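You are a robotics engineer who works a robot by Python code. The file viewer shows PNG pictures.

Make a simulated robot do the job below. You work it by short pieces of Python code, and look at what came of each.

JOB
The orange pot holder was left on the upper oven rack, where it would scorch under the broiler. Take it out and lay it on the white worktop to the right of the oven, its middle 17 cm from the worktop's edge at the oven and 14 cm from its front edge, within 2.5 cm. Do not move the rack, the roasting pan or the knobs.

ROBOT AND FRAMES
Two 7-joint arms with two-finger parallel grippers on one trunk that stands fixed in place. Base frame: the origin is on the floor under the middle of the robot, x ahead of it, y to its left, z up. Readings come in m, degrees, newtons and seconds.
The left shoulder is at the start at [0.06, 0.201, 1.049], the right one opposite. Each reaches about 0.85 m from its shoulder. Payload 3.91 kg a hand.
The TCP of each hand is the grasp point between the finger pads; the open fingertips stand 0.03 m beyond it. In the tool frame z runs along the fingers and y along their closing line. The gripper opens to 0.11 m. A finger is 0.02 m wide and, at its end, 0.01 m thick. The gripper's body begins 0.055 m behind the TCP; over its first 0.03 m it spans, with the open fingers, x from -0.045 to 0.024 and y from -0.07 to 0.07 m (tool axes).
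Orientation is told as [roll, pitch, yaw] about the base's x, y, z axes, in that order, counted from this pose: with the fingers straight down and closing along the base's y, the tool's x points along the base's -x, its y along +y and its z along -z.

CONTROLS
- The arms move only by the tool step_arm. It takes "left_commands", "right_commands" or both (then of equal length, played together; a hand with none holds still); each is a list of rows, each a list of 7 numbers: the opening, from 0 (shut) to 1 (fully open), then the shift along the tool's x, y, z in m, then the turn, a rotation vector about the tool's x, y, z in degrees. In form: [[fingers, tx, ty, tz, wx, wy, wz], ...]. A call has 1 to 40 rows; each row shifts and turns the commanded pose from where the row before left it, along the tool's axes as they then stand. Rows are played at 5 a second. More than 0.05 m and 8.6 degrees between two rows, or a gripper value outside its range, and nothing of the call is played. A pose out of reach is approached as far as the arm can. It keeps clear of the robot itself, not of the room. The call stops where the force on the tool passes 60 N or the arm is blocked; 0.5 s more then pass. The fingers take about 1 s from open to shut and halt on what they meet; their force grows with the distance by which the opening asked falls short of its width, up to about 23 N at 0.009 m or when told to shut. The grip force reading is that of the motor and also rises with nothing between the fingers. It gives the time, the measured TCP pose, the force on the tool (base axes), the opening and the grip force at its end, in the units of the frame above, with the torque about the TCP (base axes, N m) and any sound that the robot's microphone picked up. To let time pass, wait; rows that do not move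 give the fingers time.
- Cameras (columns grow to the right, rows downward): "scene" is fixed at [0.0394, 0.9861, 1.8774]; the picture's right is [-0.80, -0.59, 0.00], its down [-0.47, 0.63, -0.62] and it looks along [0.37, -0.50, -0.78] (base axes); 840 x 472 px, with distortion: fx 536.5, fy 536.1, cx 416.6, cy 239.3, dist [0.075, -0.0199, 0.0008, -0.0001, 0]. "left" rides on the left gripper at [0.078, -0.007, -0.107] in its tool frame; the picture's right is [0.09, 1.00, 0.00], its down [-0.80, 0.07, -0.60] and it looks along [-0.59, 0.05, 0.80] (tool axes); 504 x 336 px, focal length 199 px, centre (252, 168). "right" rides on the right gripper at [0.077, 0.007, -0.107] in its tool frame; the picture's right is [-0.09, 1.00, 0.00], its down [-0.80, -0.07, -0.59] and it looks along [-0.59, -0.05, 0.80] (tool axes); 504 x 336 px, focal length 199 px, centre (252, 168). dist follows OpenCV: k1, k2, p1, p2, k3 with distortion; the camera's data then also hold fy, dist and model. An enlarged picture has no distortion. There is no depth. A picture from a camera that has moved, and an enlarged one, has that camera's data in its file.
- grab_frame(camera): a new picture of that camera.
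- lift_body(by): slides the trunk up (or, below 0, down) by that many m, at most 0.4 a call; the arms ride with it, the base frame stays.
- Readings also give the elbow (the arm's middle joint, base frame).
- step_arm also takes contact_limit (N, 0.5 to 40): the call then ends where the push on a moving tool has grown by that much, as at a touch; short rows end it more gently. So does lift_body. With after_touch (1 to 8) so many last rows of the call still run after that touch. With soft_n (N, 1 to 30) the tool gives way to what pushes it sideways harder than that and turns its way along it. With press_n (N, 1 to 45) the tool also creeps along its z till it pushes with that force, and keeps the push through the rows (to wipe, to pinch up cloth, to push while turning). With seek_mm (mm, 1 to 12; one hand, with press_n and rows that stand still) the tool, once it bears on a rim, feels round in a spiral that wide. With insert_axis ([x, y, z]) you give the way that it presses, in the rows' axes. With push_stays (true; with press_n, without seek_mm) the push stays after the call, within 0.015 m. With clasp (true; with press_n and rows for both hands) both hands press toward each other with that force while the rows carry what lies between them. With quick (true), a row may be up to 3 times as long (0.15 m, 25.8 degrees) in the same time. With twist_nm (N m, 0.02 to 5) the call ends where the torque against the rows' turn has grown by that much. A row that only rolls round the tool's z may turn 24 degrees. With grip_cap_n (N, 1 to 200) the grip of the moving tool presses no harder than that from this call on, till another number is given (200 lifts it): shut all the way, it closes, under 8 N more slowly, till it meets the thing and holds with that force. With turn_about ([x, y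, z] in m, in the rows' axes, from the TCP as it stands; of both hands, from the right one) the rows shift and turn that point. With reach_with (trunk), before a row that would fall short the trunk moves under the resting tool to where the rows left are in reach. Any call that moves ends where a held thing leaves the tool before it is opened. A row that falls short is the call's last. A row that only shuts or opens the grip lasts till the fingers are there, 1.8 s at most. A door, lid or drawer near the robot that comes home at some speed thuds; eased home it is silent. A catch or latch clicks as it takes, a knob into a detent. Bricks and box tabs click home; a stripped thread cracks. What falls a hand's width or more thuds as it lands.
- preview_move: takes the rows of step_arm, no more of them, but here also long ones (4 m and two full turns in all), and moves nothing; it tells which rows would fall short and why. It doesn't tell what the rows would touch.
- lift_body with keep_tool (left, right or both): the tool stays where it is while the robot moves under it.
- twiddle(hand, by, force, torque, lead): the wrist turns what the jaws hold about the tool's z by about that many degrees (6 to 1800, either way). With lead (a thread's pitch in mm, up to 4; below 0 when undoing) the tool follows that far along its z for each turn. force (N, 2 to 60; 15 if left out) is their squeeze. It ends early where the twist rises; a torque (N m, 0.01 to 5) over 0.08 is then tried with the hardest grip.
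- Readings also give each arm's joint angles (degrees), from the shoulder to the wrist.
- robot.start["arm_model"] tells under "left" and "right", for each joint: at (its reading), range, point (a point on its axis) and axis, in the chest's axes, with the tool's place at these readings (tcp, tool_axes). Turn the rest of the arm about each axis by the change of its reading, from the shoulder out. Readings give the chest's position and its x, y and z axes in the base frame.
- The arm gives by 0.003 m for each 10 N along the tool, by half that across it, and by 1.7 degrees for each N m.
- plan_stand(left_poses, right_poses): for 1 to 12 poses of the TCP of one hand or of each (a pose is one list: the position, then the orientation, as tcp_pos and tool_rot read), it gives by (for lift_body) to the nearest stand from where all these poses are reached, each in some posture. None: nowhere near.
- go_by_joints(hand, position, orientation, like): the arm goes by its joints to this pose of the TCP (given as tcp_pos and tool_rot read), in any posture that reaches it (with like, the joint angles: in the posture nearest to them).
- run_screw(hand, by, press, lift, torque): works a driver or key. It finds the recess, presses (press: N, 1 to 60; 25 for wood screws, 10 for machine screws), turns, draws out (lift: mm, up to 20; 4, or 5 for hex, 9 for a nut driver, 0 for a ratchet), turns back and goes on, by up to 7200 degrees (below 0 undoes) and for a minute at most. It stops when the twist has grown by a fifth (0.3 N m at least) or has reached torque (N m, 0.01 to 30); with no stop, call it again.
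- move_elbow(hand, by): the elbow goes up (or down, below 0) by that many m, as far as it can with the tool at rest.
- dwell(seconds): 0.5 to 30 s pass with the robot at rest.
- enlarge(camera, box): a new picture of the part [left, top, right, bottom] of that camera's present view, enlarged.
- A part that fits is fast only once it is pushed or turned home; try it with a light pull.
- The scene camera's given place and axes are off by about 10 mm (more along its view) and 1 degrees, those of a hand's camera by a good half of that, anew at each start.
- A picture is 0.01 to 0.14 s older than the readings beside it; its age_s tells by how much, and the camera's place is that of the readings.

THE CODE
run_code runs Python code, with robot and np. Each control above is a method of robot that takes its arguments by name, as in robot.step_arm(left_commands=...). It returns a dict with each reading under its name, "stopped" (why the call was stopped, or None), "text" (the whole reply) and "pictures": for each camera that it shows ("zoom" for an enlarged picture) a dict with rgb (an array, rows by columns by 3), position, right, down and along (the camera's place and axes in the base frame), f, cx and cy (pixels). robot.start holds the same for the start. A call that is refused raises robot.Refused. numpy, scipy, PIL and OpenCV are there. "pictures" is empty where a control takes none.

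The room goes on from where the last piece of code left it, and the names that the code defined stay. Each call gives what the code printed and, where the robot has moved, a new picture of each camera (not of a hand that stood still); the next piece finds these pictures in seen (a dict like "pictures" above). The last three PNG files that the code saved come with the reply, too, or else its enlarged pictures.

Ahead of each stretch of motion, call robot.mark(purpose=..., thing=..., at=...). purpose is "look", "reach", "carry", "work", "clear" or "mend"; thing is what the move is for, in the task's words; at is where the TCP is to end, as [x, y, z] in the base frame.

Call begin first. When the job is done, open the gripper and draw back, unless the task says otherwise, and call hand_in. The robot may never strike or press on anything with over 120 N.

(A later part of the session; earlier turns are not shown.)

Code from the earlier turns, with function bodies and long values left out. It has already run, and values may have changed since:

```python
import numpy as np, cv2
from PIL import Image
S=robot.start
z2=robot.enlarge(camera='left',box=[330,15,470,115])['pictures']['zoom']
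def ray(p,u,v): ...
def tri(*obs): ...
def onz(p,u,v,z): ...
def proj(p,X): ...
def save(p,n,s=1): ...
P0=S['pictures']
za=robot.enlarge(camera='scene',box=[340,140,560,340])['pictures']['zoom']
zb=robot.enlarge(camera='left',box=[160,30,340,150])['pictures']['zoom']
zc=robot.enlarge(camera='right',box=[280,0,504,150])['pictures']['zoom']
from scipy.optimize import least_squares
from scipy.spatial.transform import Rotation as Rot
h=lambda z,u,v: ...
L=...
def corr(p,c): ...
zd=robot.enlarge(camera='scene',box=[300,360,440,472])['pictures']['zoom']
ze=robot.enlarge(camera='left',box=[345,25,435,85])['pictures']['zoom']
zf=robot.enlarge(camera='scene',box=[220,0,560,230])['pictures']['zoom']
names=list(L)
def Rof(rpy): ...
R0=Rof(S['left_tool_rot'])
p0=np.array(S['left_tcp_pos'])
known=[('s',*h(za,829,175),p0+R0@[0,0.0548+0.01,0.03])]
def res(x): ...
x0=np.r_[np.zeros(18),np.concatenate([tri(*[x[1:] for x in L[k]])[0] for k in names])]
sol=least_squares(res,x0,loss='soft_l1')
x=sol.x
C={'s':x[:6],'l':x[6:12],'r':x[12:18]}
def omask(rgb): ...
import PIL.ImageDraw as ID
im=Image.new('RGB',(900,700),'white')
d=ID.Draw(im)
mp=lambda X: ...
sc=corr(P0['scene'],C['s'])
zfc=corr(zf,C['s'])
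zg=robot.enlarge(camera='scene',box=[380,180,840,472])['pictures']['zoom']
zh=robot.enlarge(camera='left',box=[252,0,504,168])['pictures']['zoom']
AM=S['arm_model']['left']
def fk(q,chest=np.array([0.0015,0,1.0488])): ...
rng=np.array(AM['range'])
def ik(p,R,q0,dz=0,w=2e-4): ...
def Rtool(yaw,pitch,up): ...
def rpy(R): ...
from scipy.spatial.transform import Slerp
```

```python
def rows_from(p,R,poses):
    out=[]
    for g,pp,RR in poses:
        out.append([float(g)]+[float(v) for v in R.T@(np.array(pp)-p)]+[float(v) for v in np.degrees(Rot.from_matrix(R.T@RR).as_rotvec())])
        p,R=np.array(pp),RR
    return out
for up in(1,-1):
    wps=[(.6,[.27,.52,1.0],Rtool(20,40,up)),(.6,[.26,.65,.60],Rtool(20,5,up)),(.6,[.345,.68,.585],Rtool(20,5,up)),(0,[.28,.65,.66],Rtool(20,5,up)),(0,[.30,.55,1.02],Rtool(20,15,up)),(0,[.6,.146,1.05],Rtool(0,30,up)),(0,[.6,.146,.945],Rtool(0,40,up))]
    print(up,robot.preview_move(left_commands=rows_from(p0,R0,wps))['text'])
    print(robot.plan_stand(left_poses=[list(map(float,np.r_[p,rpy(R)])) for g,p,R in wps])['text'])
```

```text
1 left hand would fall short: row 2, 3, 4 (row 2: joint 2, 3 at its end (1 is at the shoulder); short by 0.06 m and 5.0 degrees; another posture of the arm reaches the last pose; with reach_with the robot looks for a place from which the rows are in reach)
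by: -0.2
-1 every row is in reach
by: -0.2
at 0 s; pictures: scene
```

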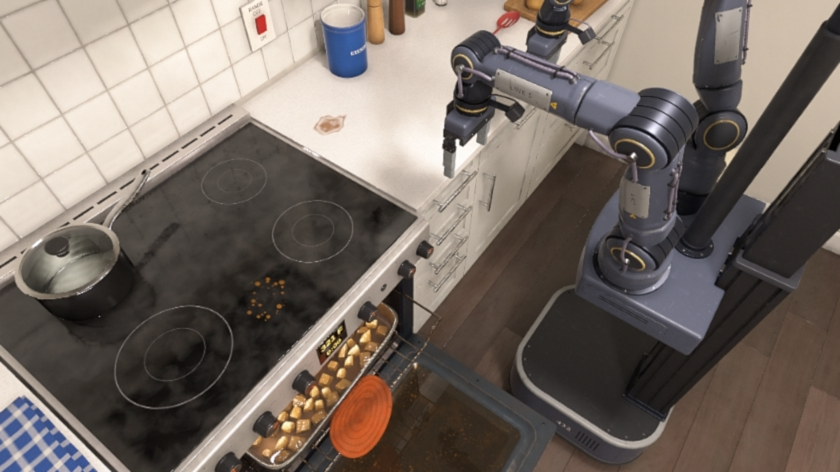

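```python
from scipy.interpolate import CubicSpline, PchipInterpolator
from scipy.spatial.transform import RotationSpline
def path(p,R,g,wps,vmax=0.04,wmax=7.5,n=None):
    Ps=np.array([p]+[w[1] for w in wps],float);Rs=Rot.from_matrix([R]+[w[2] for w in wps]);G=[g]+[w[0] for w in wps]
    d=[max(np.linalg.norm(Ps[i+1]-Ps[i])/vmax,np.degrees((Rs[i].inv()*Rs[i+1]).magnitude())/wmax,.3) for i in range(len(wps))]
    T=np.r_[0,np.cumsum(d)];fp=PchipInterpolator(T,Ps);fr=Slerp(T,Rs)
    n=n or int(np.ceil(T[-1]))+3
    v=np.minimum(1,np.minimum(np.arange(1,n+1),np.arange(n,0,-1))/3.);s=np.clip(np.cumsum(v)/v.sum()*T[-1],0,T[-1])
    return [(float(np.interp(t,T,G)),fp(t),fr(t).as_matrix()) for t in s]
cur=dict(p=p0,R=R0,g=1.0)
def show(r):
    print({k:v for k,v in r.items() if k.startswith('left') or k in('stopped','t','chest position','right_tcp_pos') or 'sound' in k})
def upd(r,g=None):
    cur['p']=np.array(r['left_tcp_pos']);cur['R']=Rof(r['left_tool_rot'])
    if g is not None: cur['g']=g
def go(wps,vmax=0.04,wmax=7.5,n=None,**kw):
    rows=rows_from(cur['p'],cur['R'],path(cur['p'],cur['R'],cur['g'],wps,vmax,wmax,n))
    pv=robot.preview_move(left_commands=rows)['text']
    if 'every row' not in pv: print('NOT MOVED',pv);return None
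    r=robot.step_arm(left_commands=rows,**kw);upd(r,rows[-1][0]);show(r);return r
up=-1;dz=np.array([0,0,.2])
wps=[(.6,[.26,.655,.60],Rtool(15,5,up)),(.6,[.345,.68,.585],Rtool(15,5,up)),(0,[.28,.65,.70],Rtool(15,5,up)),(0,[.28,.52,1.05],Rtool(15,15,up)),(0,[.62,.146,1.07],Rtool(0,35,up)),(0,[.6,.146,.945],Rtool(0,45,up))]
t=robot.preview_move(left_commands=rows_from(p0,R0,[(g,np.array(p)+dz,R) for g,p,R in wps]))['text'];print(t)
if 'every row' in t:
    robot.mark(purpose='reach',thing='orange pot holder',at=[.26,.655,.60])
    r1=go([(.6,[.26,.655,.80],Rtool(15,5,up))])
```

```text
every row is in reach
{'stopped': None, 't': 5.4, 'left_tcp_pos': [0.2626, 0.6548, 0.7985], 'left_tool_rot': [-85.4, 0.2, 105.2], 'left_force': [0.1, -0.3, -0.2], 'left_ft_torque': [0.0, 0.0, 0.0], 'left_grip_width': 0.065, 'left_grasp_force': 0.0, 'left_joint angles': [77.3, 59.3, -18.0, 89.6, 114.8, 92.9, -73.7], 'left_elbow': [0.1249, 0.5258, 1.1143], 'right_tcp_pos': [0.442, -0.0551, 1.1178], "left joints allow a turn about the tool's z of": [110.0, -250.0], 'chest position': [0.0019, 0.0009, 1.0484]}
at 5 s; pictures: scene, left
```

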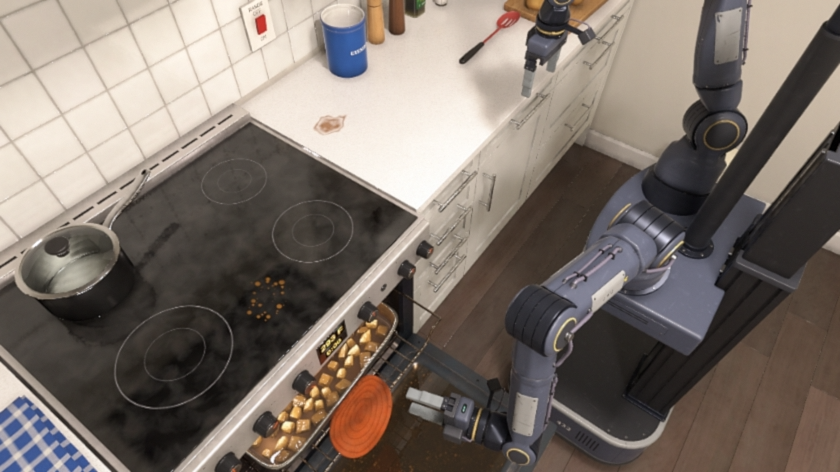

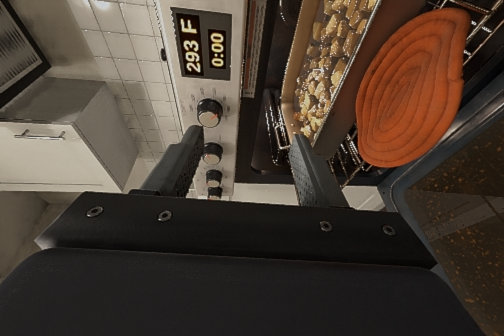

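```python
P1=dict(seen)
y1=robot.enlarge(camera='left',box=[320,0,504,190])['pictures']['zoom'];save(y1,'y1.png',3)
y1b=robot.enlarge(camera='left',box=[400,0,504,80])['pictures']['zoom']
y1c=robot.enlarge(camera='left',box=[310,115,430,195])['pictures']['zoom']
ys1=robot.enlarge(camera='scene',box=[380,370,500,450])['pictures']['zoom']
ys2=robot.enlarge(camera='scene',box=[490,40,590,110])['pictures']['zoom']
ysw=robot.enlarge(camera='scene',box=[240,40,560,230])['pictures']['zoom']
r2=robot.lift_body(by=-0.2);upd(r2);show(r2)
y2=robot.enlarge(camera='left',box=[180,20,360,180])['pictures']['zoom'];save(y2,'y2.png',3)
```

```text
{'stopped': None, 't': 8.4, 'left_tcp_pos': [0.2618, 0.6553, 0.5996], 'left_tool_rot': [-85.4, 0.2, 105.2], 'left_force': [-0.4, 1.2, -0.1], 'left_ft_torque': [-0.01, 0.01, 0.0], 'left_grip_width': 0.065, 'left_grasp_force': 0.0, 'left_joint angles': [76.9, 59.4, -18.7, 89.5, 115.2, 93.2, -73.3], 'left_elbow': [0.1238, 0.5275, 0.9138], 'right_tcp_pos': [0.4424, -0.0554, 0.9178], 'chest position': [0.0015, 0.0001, 0.8488]}
at 8 s; pictures: scene, right, left, y1.png, y2.png
```

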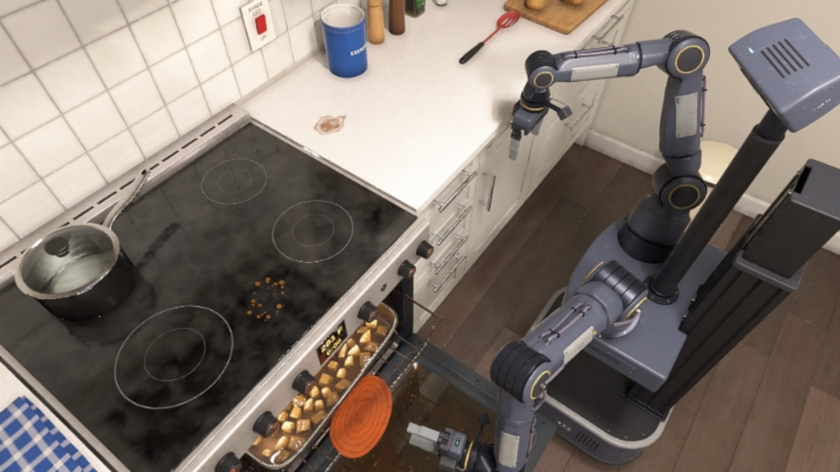

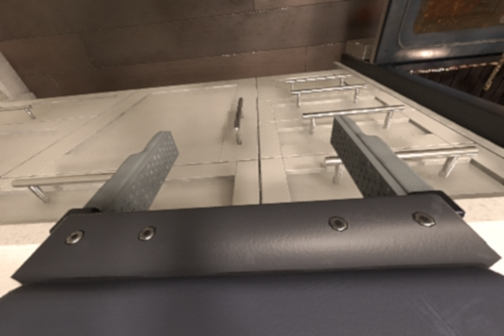

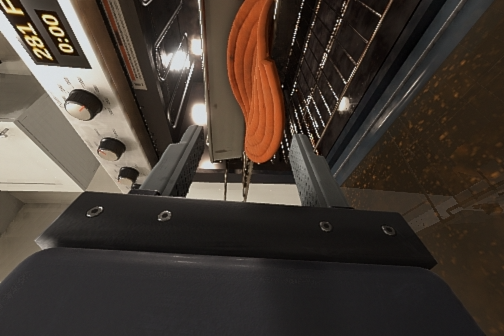

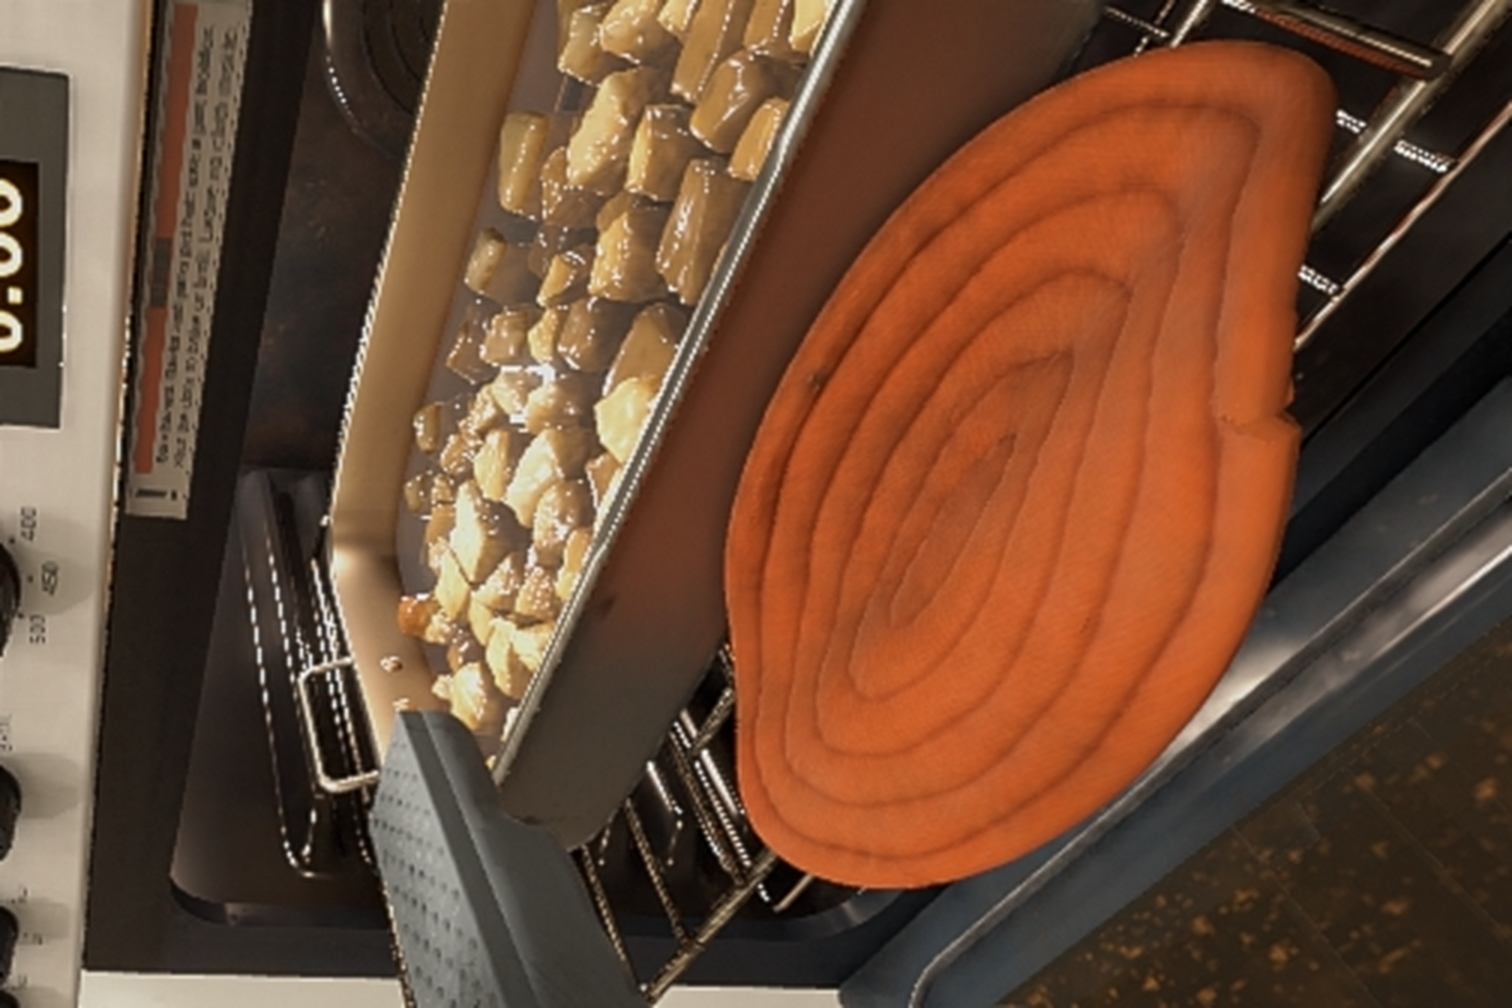

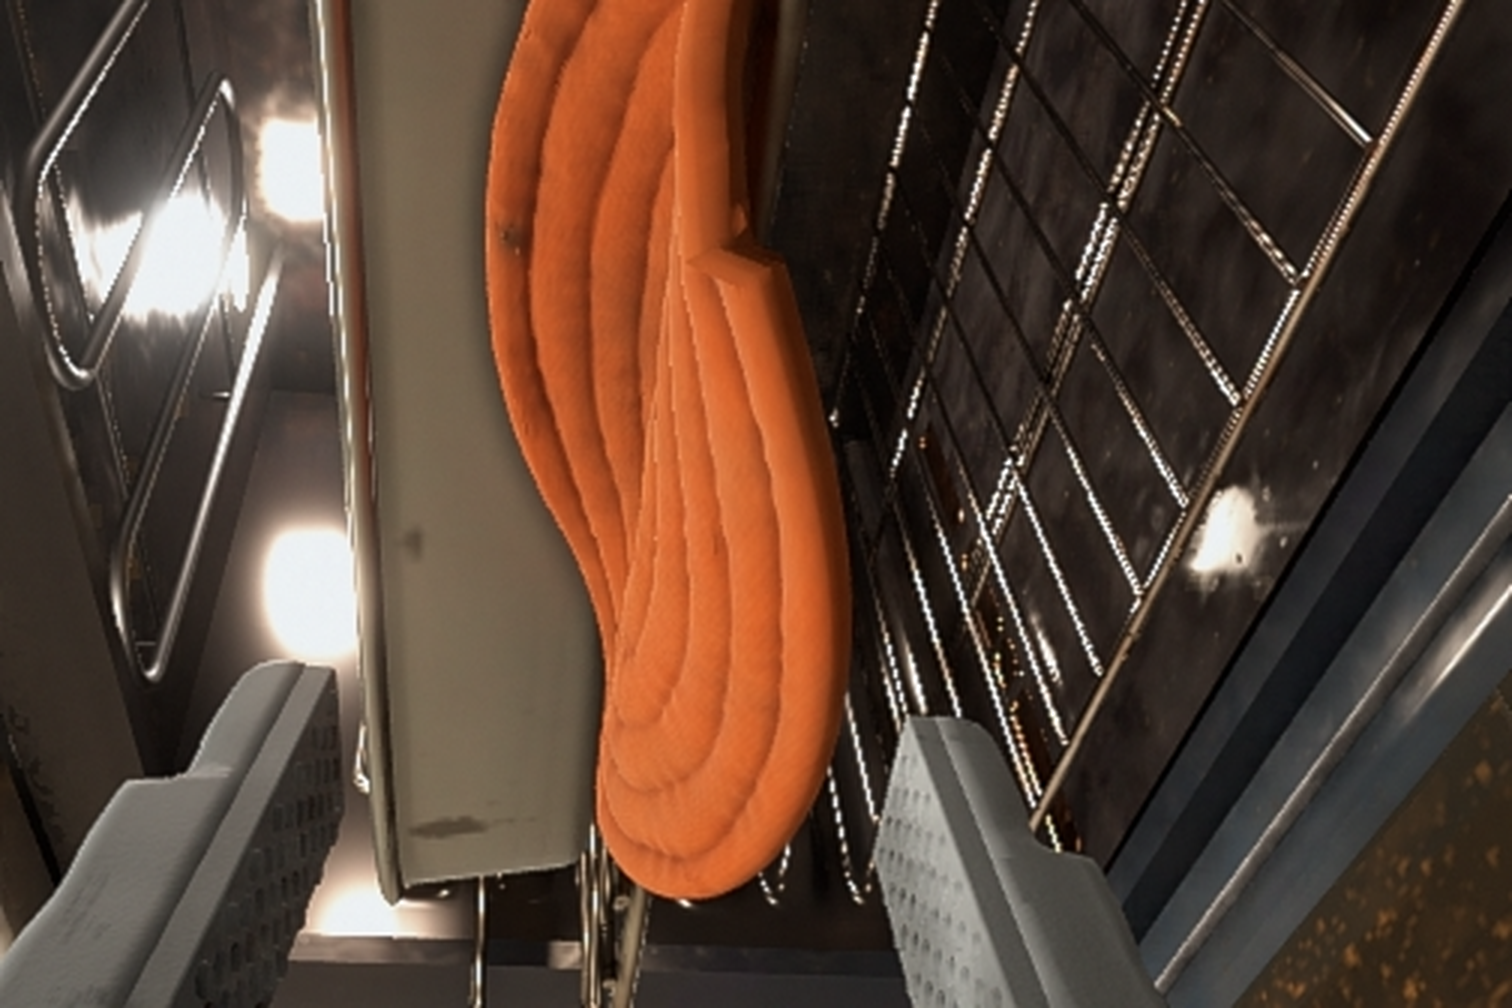

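```python
P2=dict(seen)
t3=lambda z,u,v:(z,u/3,v/3)
# left camera correction in the tool frame
cl_t=np.r_[R0.T@C['l'][:3],R0.T@C['l'][3:]]
def corrL(p,R,k=1): return corr(p,k*np.r_[R@cl_t[:3],R@cl_t[3:]])
R1=Rof(r1['left_tool_rot']);R2=Rof(r2['left_tool_rot']);p2=np.array(r2['left_tcp_pos'])
for k in(0,1):
    a=corrL(y1,R1,k);b=corrL(y2,R2,k)
    print('k',k)
    for n,A,B in[('st in',(1222,422),(690,262)),('st out',(1295,428),(776,266)),('burn',(815,380),(510,238)),('pan',(600,603),(412,542))]:
        print(n,tri(t3(a,*A),t3(b,*B)))
    for sy in(-1,1):
        for sx in(1,-1): print('tip',sx,sy,(proj(b,p2+R2@[.01*sx,sy*.0325,.03])*3).round())
    print('j1',proj(a,[0.3907,0.5861,0.5879])*3,'j2',proj(a,[0.3906,0.8111,0.5883])*3)
    ca=omask(y1['rgb']);
    ca=np.array([c for c in ca if c[0]*3>850+ (880-c[1]*3)*.5])
    for B in[(800,330),(825,420),(845,530),(848,630),(838,730),(805,820),(750,880)]:
        best=min((tri((a,*c),t3(b,*B)) for c in ca),key=lambda t:t[1][0]);print(B,best)
    print('bar',onz(a,1440/3,62/3,.586),onz(a,765/3,860/3,.586))
```

```text
k 0
st in (array([0.3674, 0.6344, 0.5898]), [0.0001, 0.0001])
st out (array([0.3642, 0.6327, 0.5778]), [0.0001, 0.0001])
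burn (array([0.4503, 0.6691, 0.616 ]), [0.0002, 0.0002])
pan (array([0.4576, 0.7481, 0.6388]), [0.0001, 0.0001])
tip 1 -1 [383. 680.]
tip -1 -1 [389. 823.]
tip 1 1 [920. 723.]
tip -1 1 [887. 860.]
j1 [1389.13256694   85.92703341] j2 [721.14249211 888.41026252]
(800, 330) (array([0.3624, 0.6405, 0.5728]), [0.0001, 0.0001])
(825, 420) (array([0.3578, 0.6518, 0.5671]), [0.0, 0.0])
(845, 530) (array([0.3527, 0.6676, 0.5609]), [0.0002, 0.0002])
(848, 630) (array([0.3487, 0.6842, 0.557 ]), [0.0001, 0.0001])
(838, 730) (array([0.3468, 0.7051, 0.5541]), [0.0001, 0.0001])
(805, 820) (array([0.3476, 0.7299, 0.5548]), [0.0001, 0.0001])
(750, 880) (array([0.3528, 0.7549, 0.5609]), [0.0, 0.0])
bar [0.3874 0.5817 0.586 ] [0.3863 0.7908 0.586 ]
k 1
st in (array([0.3674, 0.6346, 0.5851]), [0.0004, 0.0004])
st out (array([0.3643, 0.6329, 0.573 ]), [0.0002, 0.0002])
burn (array([0.4502, 0.6688, 0.6119]), [0.0002, 0.0002])
pan (array([0.4574, 0.7478, 0.6348]), [0.0005, 0.0005])
tip 1 -1 [341. 667.]
tip -1 -1 [349. 811.]
tip 1 1 [879. 713.]
tip -1 1 [848. 851.]
j1 [1364.80581986   84.68441307] j2 [709.03004212 890.44119107]
(800, 330) (array([0.3617, 0.6409, 0.5681]), [0.0001, 0.0001])
(825, 420) (array([0.3576, 0.6522, 0.5622]), [0.0001, 0.0001])
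(845, 530) (array([0.3533, 0.6685, 0.5558]), [0.0001, 0.0001])
(848, 630) (array([0.3494, 0.6852, 0.5518]), [0.0001, 0.0001])
(838, 730) (array([0.3478, 0.707 , 0.5487]), [0.0002, 0.0002])
(805, 820) (array([0.3502, 0.7338, 0.5488]), [0.0002, 0.0002])
(750, 880) (array([0.3562, 0.7593, 0.555 ]), [0.0001, 0.0001])
bar [0.3831 0.5809 0.586 ] [0.3829 0.7857 0.586 ]
at 8 s; pictures: none, as the robot has not moved
```

```python
robot.mark(purpose='reach',thing='orange pot holder',at=[.342,.672,.574])
Rg=Rtool(15,0,up)
r3=go([(.6,[.305,.663,.574],Rg),(.6,[.342,.672,.574],Rg)],vmax=.015)
y3=robot.enlarge(camera='left',box=[160,50,340,190])['pictures']['zoom'];save(y3,'y3.png',2)
ys3=robot.enlarge(camera='scene',box=[310,360,450,472])['pictures']['zoom'];save(ys3,'ys3.png',1)
```

```text
{'stopped': None, 't': 10.5, 'left_tcp_pos': [0.3407, 0.6711, 0.5733], 'left_tool_rot': [-90.0, -0.1, 104.6], 'left_force': [0.6, 0.0, 0.0], 'left_ft_torque': [-0.01, -0.02, 0.0], 'left_grip_width': 0.065, 'left_grasp_force': 0.1, 'left_joint angles': [72.8, 66.8, -12.6, 77.9, 120.5, 87.7, -73.0], 'left_elbow': [0.1521, 0.5256, 0.8716], 'right_tcp_pos': [0.4425, -0.0553, 0.9174], "left joints allow a turn about the tool's z of": [120.0, -250.0], 'chest position': [0.0017, 0.0002, 0.8487]}
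at 11 s; pictures: scene, left, y3.png, ys3.png
```

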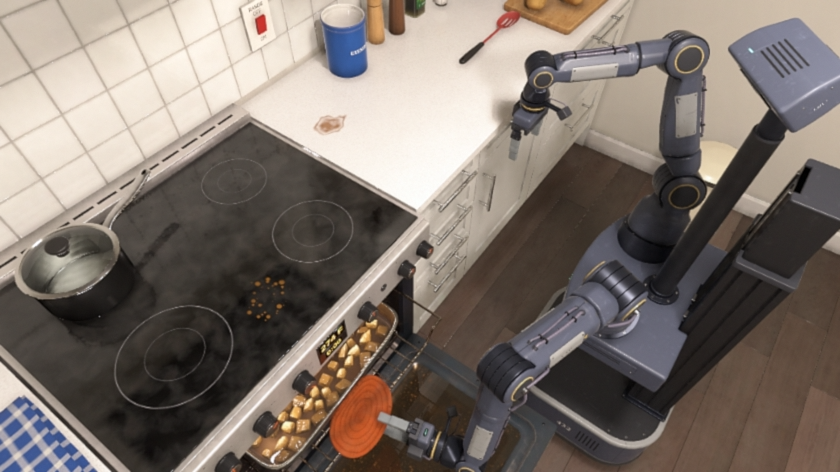

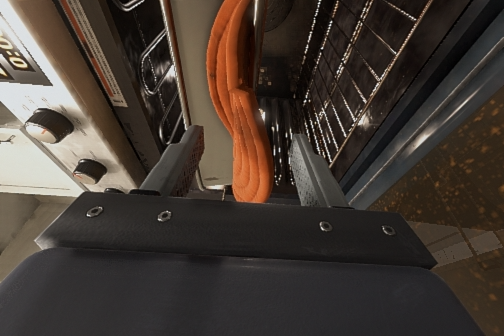

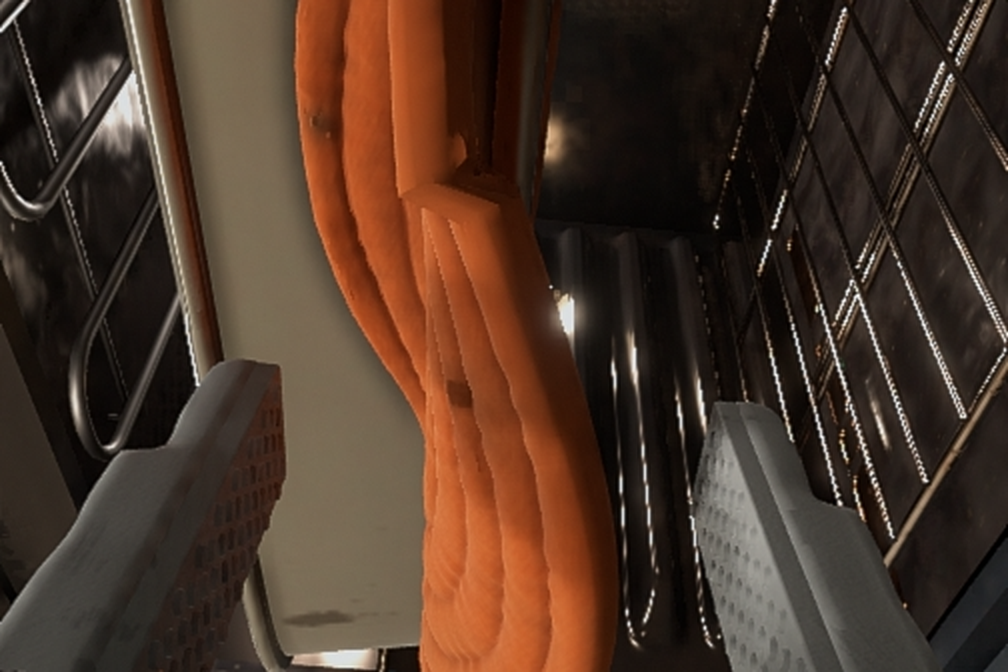

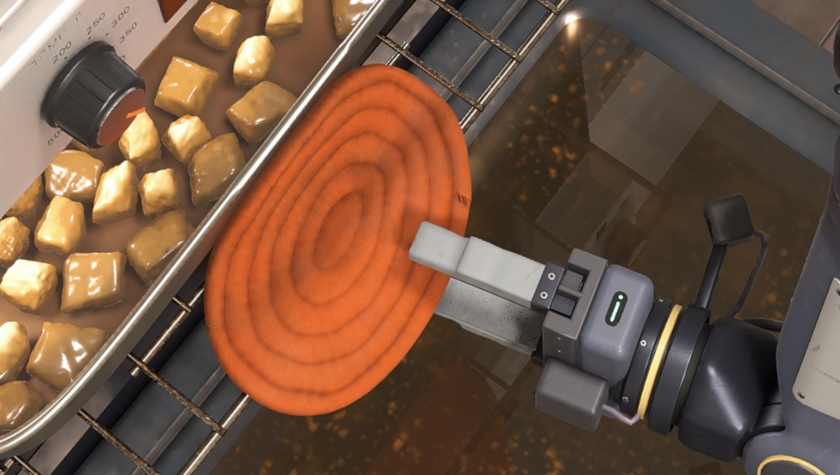

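```python
robot.mark(purpose='reach',thing='orange pot holder',at=[.342,.672,.590])
poses=[(g,[.342,.672,z],Rg) for g,z in[(.48,.576),(.36,.580),(.24,.584),(.12,.588),(0,.590),(0,.590),(0,.590)]]
r4=robot.step_arm(left_commands=rows_from(cur['p'],cur['R'],poses));upd(r4,0);show(r4)
y4=robot.enlarge(camera='left',box=[160,50,340,200])['pictures']['zoom'];save(y4,'y3.png',2)
ys4=robot.enlarge(camera='scene',box=[310,360,450,472])['pictures']['zoom'];save(ys4,'ys3.png',1)
```

```text
{'stopped': None, 't': 12.2, 'left_tcp_pos': [0.3416, 0.6725, 0.5908], 'left_tool_rot': [-89.6, -0.1, 105.1], 'left_force': [0.1, 0.0, 0.0], 'left_mean force': [-0.13, 0.04, -0.41], 'left_ft_torque': [0.01, 0.01, -0.02], 'left_grip_width': 0.0014, 'left_grasp_force': 23.3, 'left_joint angles': [72.3, 63.8, -12.5, 80.6, 120.8, 86.9, -72.8], 'left_elbow': [0.1511, 0.5231, 0.8894], 'right_tcp_pos': [0.4425, -0.0554, 0.9173], "left joints allow a turn about the tool's z of": [120.0, -250.0], 'chest position': [0.0017, 0.0001, 0.8487]}
at 12 s; pictures: scene, left, y3.png, ys3.png
```

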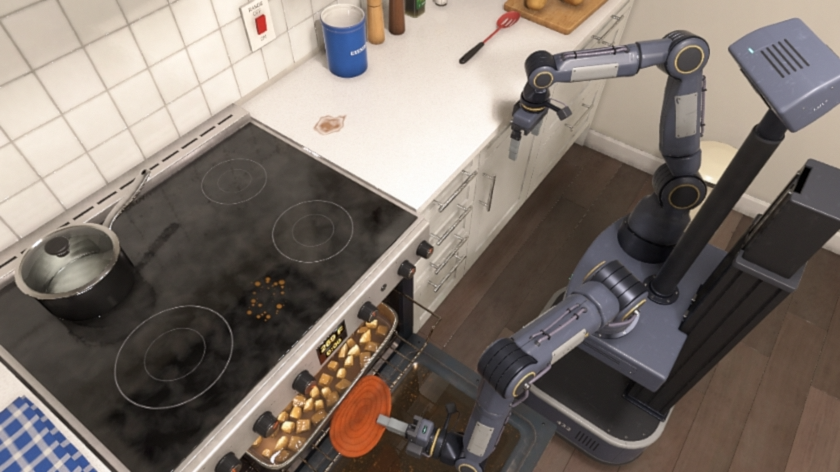

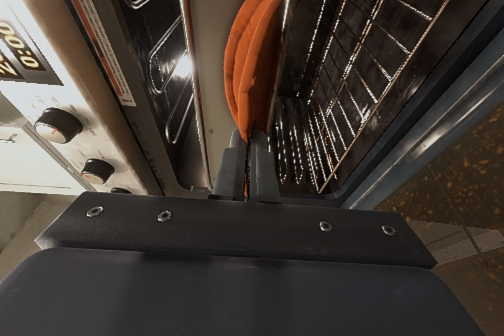

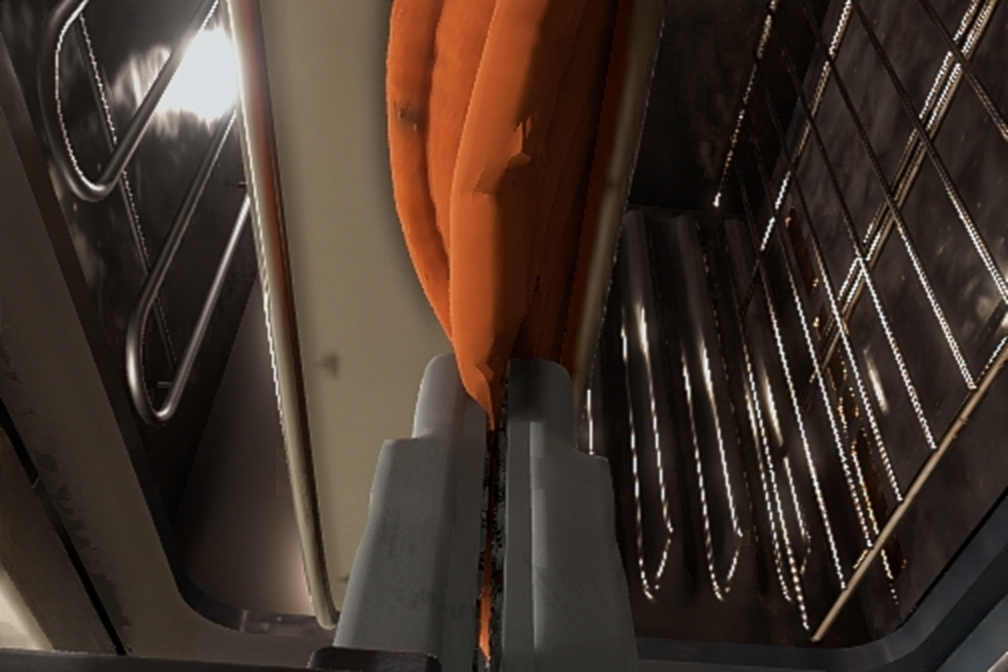

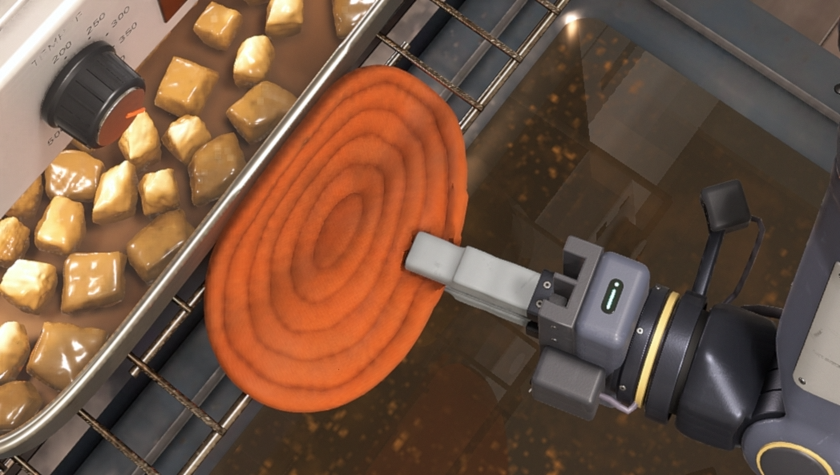

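```python
robot.mark(purpose='carry',thing='orange pot holder',at=[.275,.645,.73])
r5=go([(0,[.315,.665,.635],Rg),(0,[.275,.645,.73],Rg)],vmax=.018)
y5=robot.enlarge(camera='left',box=[160,0,420,200])['pictures']['zoom'];save(y5,'y3.png',2)
ys5=robot.enlarge(camera='scene',box=[310,340,480,472])['pictures']['zoom'];save(ys5,'ys3.png',1)
```

```text
{'stopped': None, 't': 15.0, 'left_tcp_pos': [0.2748, 0.6439, 0.7301], 'left_tool_rot': [-90.1, 0.4, 105.2], 'left_force': [0.7, 0.5, -0.2], 'left_ft_torque': [0.03, 0.03, 0.01], 'left_grip_width': 0.0014, 'left_grasp_force': 23.0, 'left_joint angles': [74.2, 39.7, -18.1, 102.9, 113.0, 92.7, -68.9], 'left_elbow': [0.1206, 0.4878, 1.0223], 'right_tcp_pos': [0.4425, -0.0553, 0.9173], "left joints allow a turn about the tool's z of": [120.0, -240.0], 'chest position': [0.0018, 0.001, 0.8475]}
at 16 s; pictures: scene, left, y3.png, ys3.png
```

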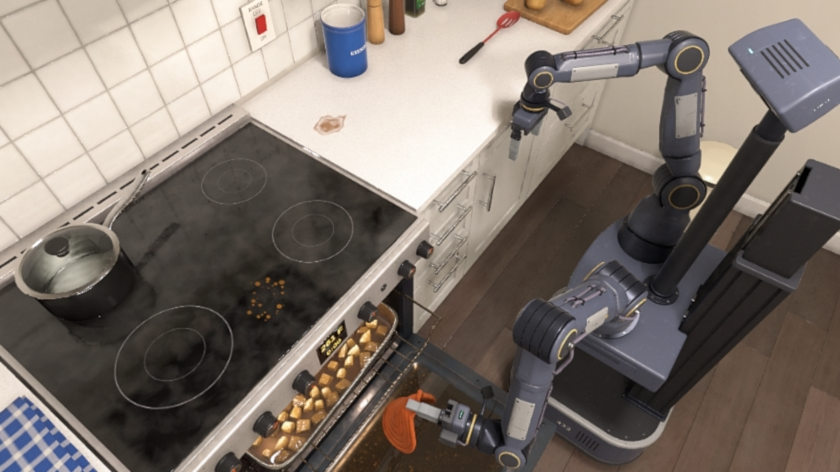

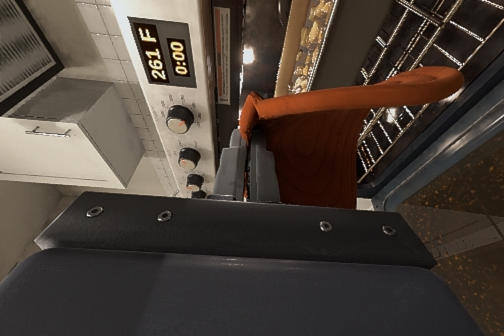

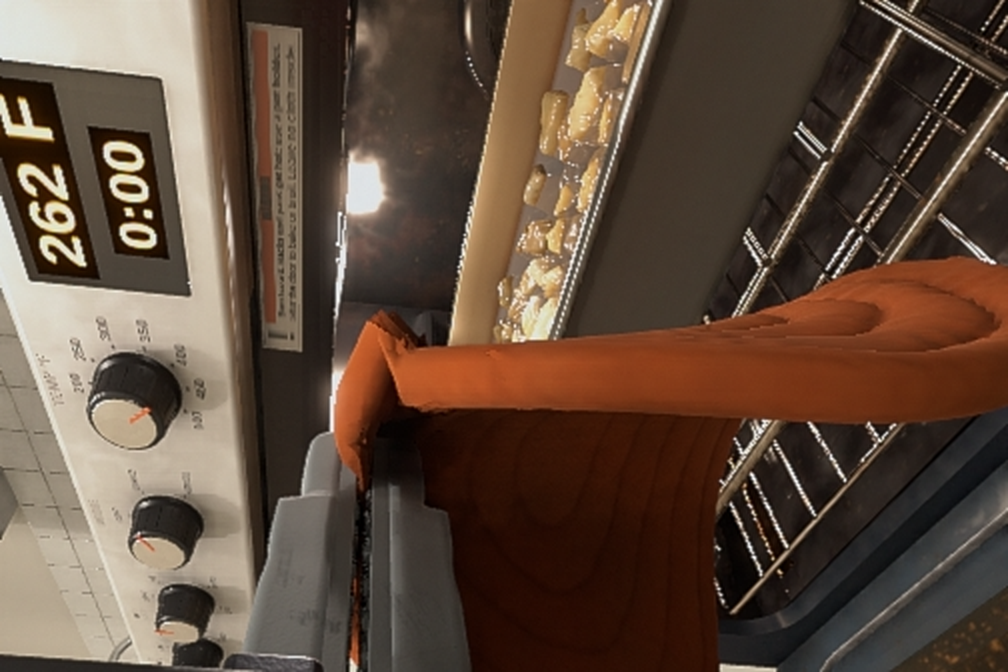

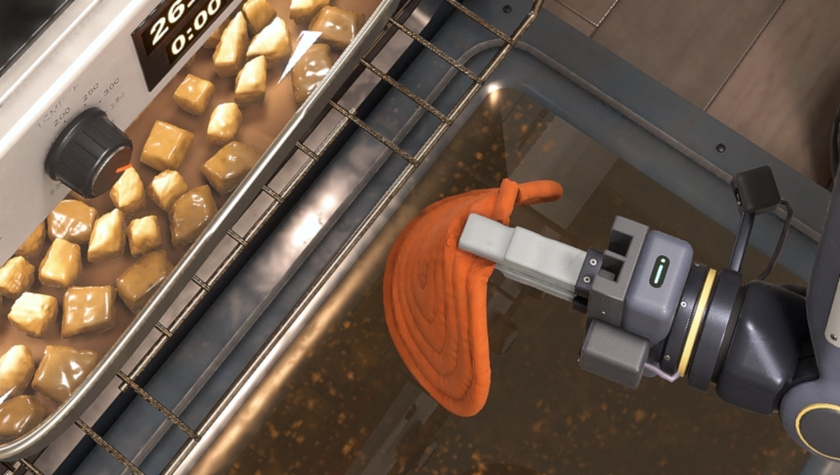

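```python
print('stain',onz(sc,330,124,.913))
robot.mark(purpose='carry',thing='orange pot holder',at=[.735,.146,1.075])
r6=go([(0,[.30,.59,.98],Rtool(13,8,up)),(0,[.48,.37,1.10],Rtool(6,18,up)),(0,[.735,.146,1.075],Rtool(0,22,up))],vmax=.038)
y6=robot.enlarge(camera='left',box=[200,0,504,220])['pictures']['zoom'];save(y6,'y3.png',2)
ys6=robot.enlarge(camera='scene',box=[300,70,500,220])['pictures']['zoom'];save(ys6,'ys3.png',2)
```

```text
stain [0.8938 0.2084 0.913 ]
{'stopped': None, 't': 23.5, 'left_tcp_pos': [0.7339, 0.144, 1.0704], 'left_tool_rot': [-68.0, -0.5, 89.7], 'left_force': [-0.3, 0.1, -0.5], 'left_ft_torque': [0.01, -0.05, -0.02], 'left_grip_width': 0.0014, 'left_grasp_force': 23.1, 'left_joint angles': [-43.3, 76.7, -124.6, 57.5, 106.5, 57.2, 60.0], 'left_elbow': [0.2968, 0.0159, 1.0002], 'right_tcp_pos': [0.4424, -0.0565, 0.9174], "left joints allow a turn about the tool's z of": [240.0, -110.0], 'chest position': [0.003, 0.0, 0.85]}
at 24 s; pictures: scene, left, y3.png, ys3.png
```

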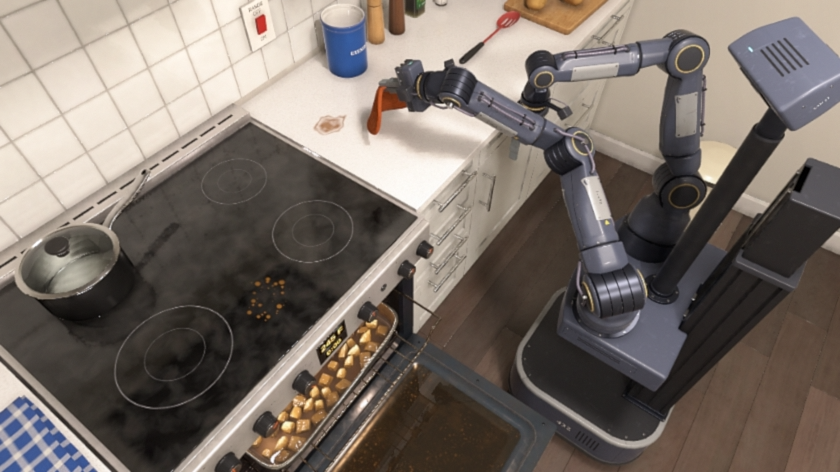

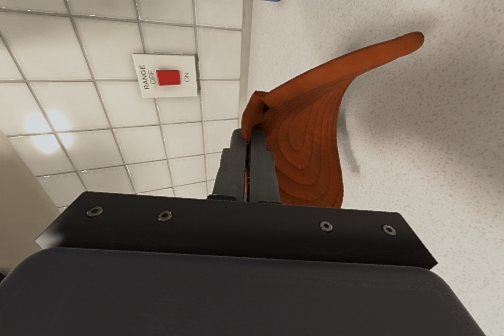

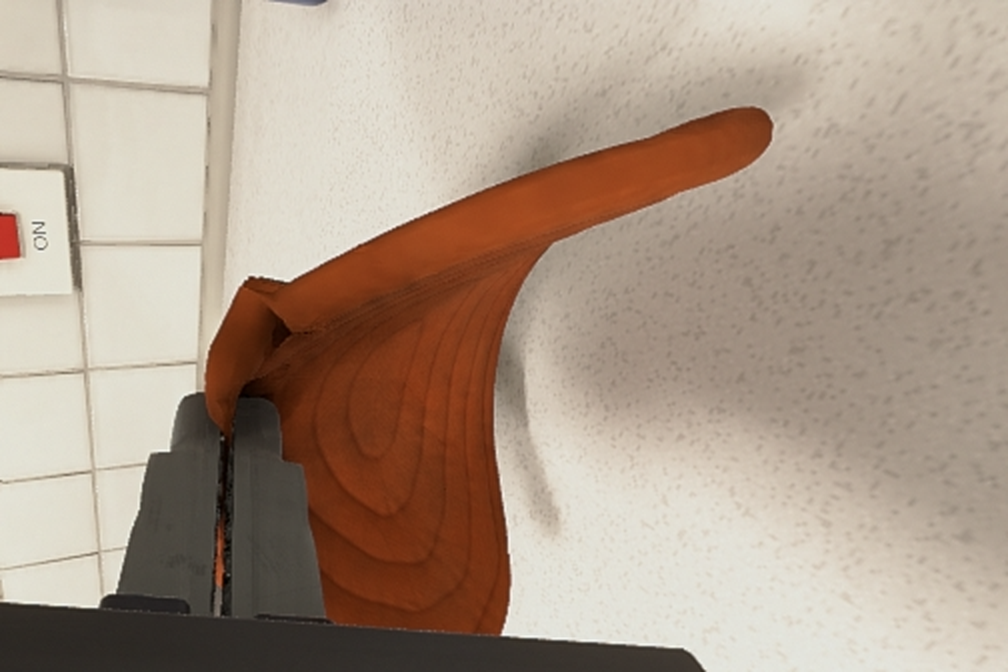

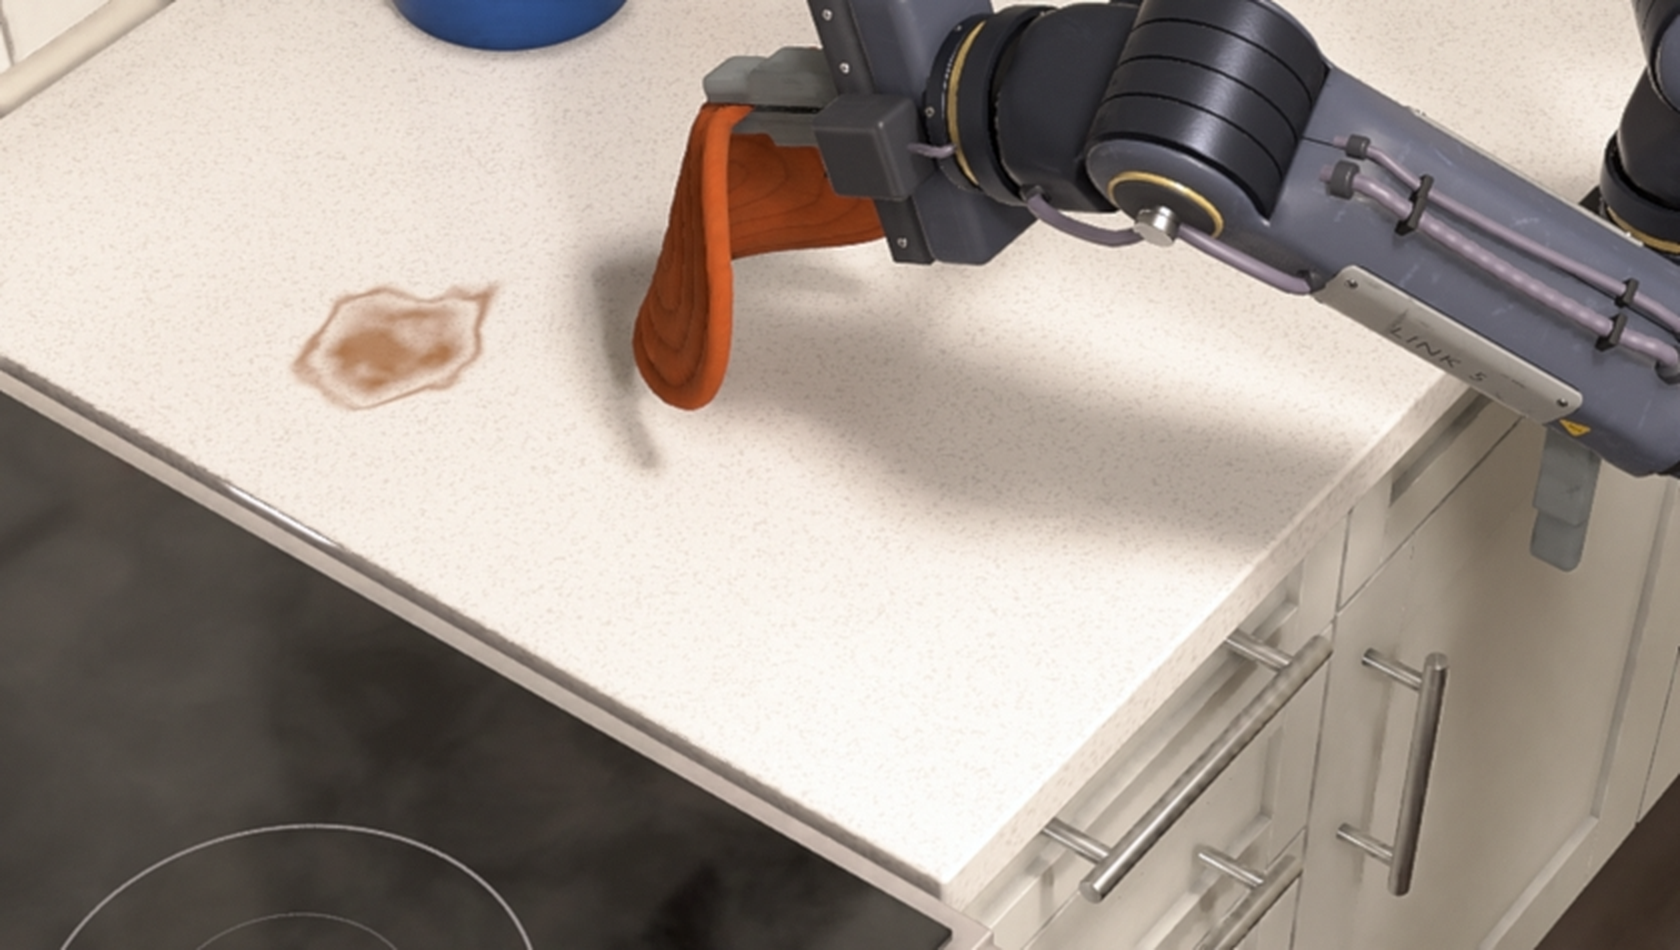

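```python
print(r6['text'])
yr=robot.enlarge(camera='right',box=[270,20,504,176])['pictures']['zoom'];save(yr,'yr.png',2)
ysr=robot.enlarge(camera='scene',box=[470,60,630,200])['pictures']['zoom'];save(ysr,'ysr.png',2)
ysl=robot.enlarge(camera='left',box=[120,40,210,110])['pictures']['zoom'];save(ysl,'ysl.png',2)
q=np.array(r6['left_joint angles'])
for g,p,R in path(cur['p'],cur['R'],0,[(0,[.73,.146,1.04],Rtool(0,22,up)),(0,[.6,.146,.951],Rtool(0,35,up))],vmax=.02):
    q,e=ik(p,R,q,-.2);pts=fk(q,np.array([0.002,0,.849]))[2]
    seg=np.linspace(pts[3],pts[5],30)
    print(q.round(),pts[3].round(3),np.linalg.norm(seg-[.365,-.05,1.024],axis=1).min().round(3))
```

```text
t: 23.5
left_tcp_pos: [0.7339, 0.144, 1.0704]
left_tool_rot: [-68.0, -0.5, 89.7]
left_force: [-0.3, 0.1, -0.5]
left_ft_torque: [0.01, -0.05, -0.02]
left_grip_width: 0.0014
left_grasp_force: 23.1
left_joint angles: [-43.3, 76.7, -124.6, 57.5, 106.5, 57.2, 60.0]
left_elbow: [0.2968, 0.0159, 1.0002]
right_tcp_pos: [0.4424, -0.0565, 0.9174]
right_tool_rot: [0.0, 0.2, -0.1]
right_force: [0.9, -0.4, 0.0]
right_ft_torque: [-0.01, 0.0, 0.01]
right_grip_width: 0.1098
right_grasp_force: 0.0
right_joint angles: [-25.0, 26.0, 9.1, 82.1, -20.7, 84.1, 37.9]
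right_elbow: [0.1934, -0.2469, 1.155]
left joints allow a turn about the tool's z of: [240.0, -110.0]
trunk travel left (down, up): [-0.293, 0.297]
chest position: [0.003, 0.0, 0.85]
chest axes: [[1.0, 0.0, -0.0023], [0.0, 1.0, 0.0003], [0.0023, -0.0003, 1.0]]
[ -43.   77. -124.   58.  107.   57.   59.] [0.301 0.014 0.996] 0.088
[ -44.   79. -123.   61.  108.   56.   58.] [0.299 0.008 0.991] 0.085
[ -45.   80. -123.   64.  110.   56.   56.] [0.297 0.001 0.985] 0.082
[ -45.   81. -122.   66.  110.   57.   55.] [ 0.294 -0.004  0.981] 0.08
[ -46.   82. -122.   69.  109.   58.   54.] [ 0.291 -0.011  0.978] 0.078
[ -48.   83. -121.   72.  109.   59.   52.] [ 0.285 -0.018  0.975] 0.077
[ -49.   83. -121.   76.  109.   60.   51.] [ 0.279 -0.026  0.973] 0.076
[ -51.   84. -121.   79.  109.   62.   49.] [ 0.271 -0.034  0.971] 0.076
[ -53.   85. -121.   83.  108.   63.   47.] [ 0.262 -0.042  0.97 ] 0.077
[ -55.   85. -121.   87.  107.   65.   46.] [ 0.251 -0.051  0.97 ] 0.079
[ -58.   86. -122.   92.  106.   67.   44.] [ 0.239 -0.059  0.97 ] 0.083
[ -60.   86. -122.   95.  105.   68.   43.] [ 0.231 -0.064  0.971] 0.087
[ -60.   86. -122.   96.  105.   69.   43.] [ 0.226 -0.067  0.972] 0.089
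at 26 s; pictures: yr.png, ysr.png, ysl.png
```

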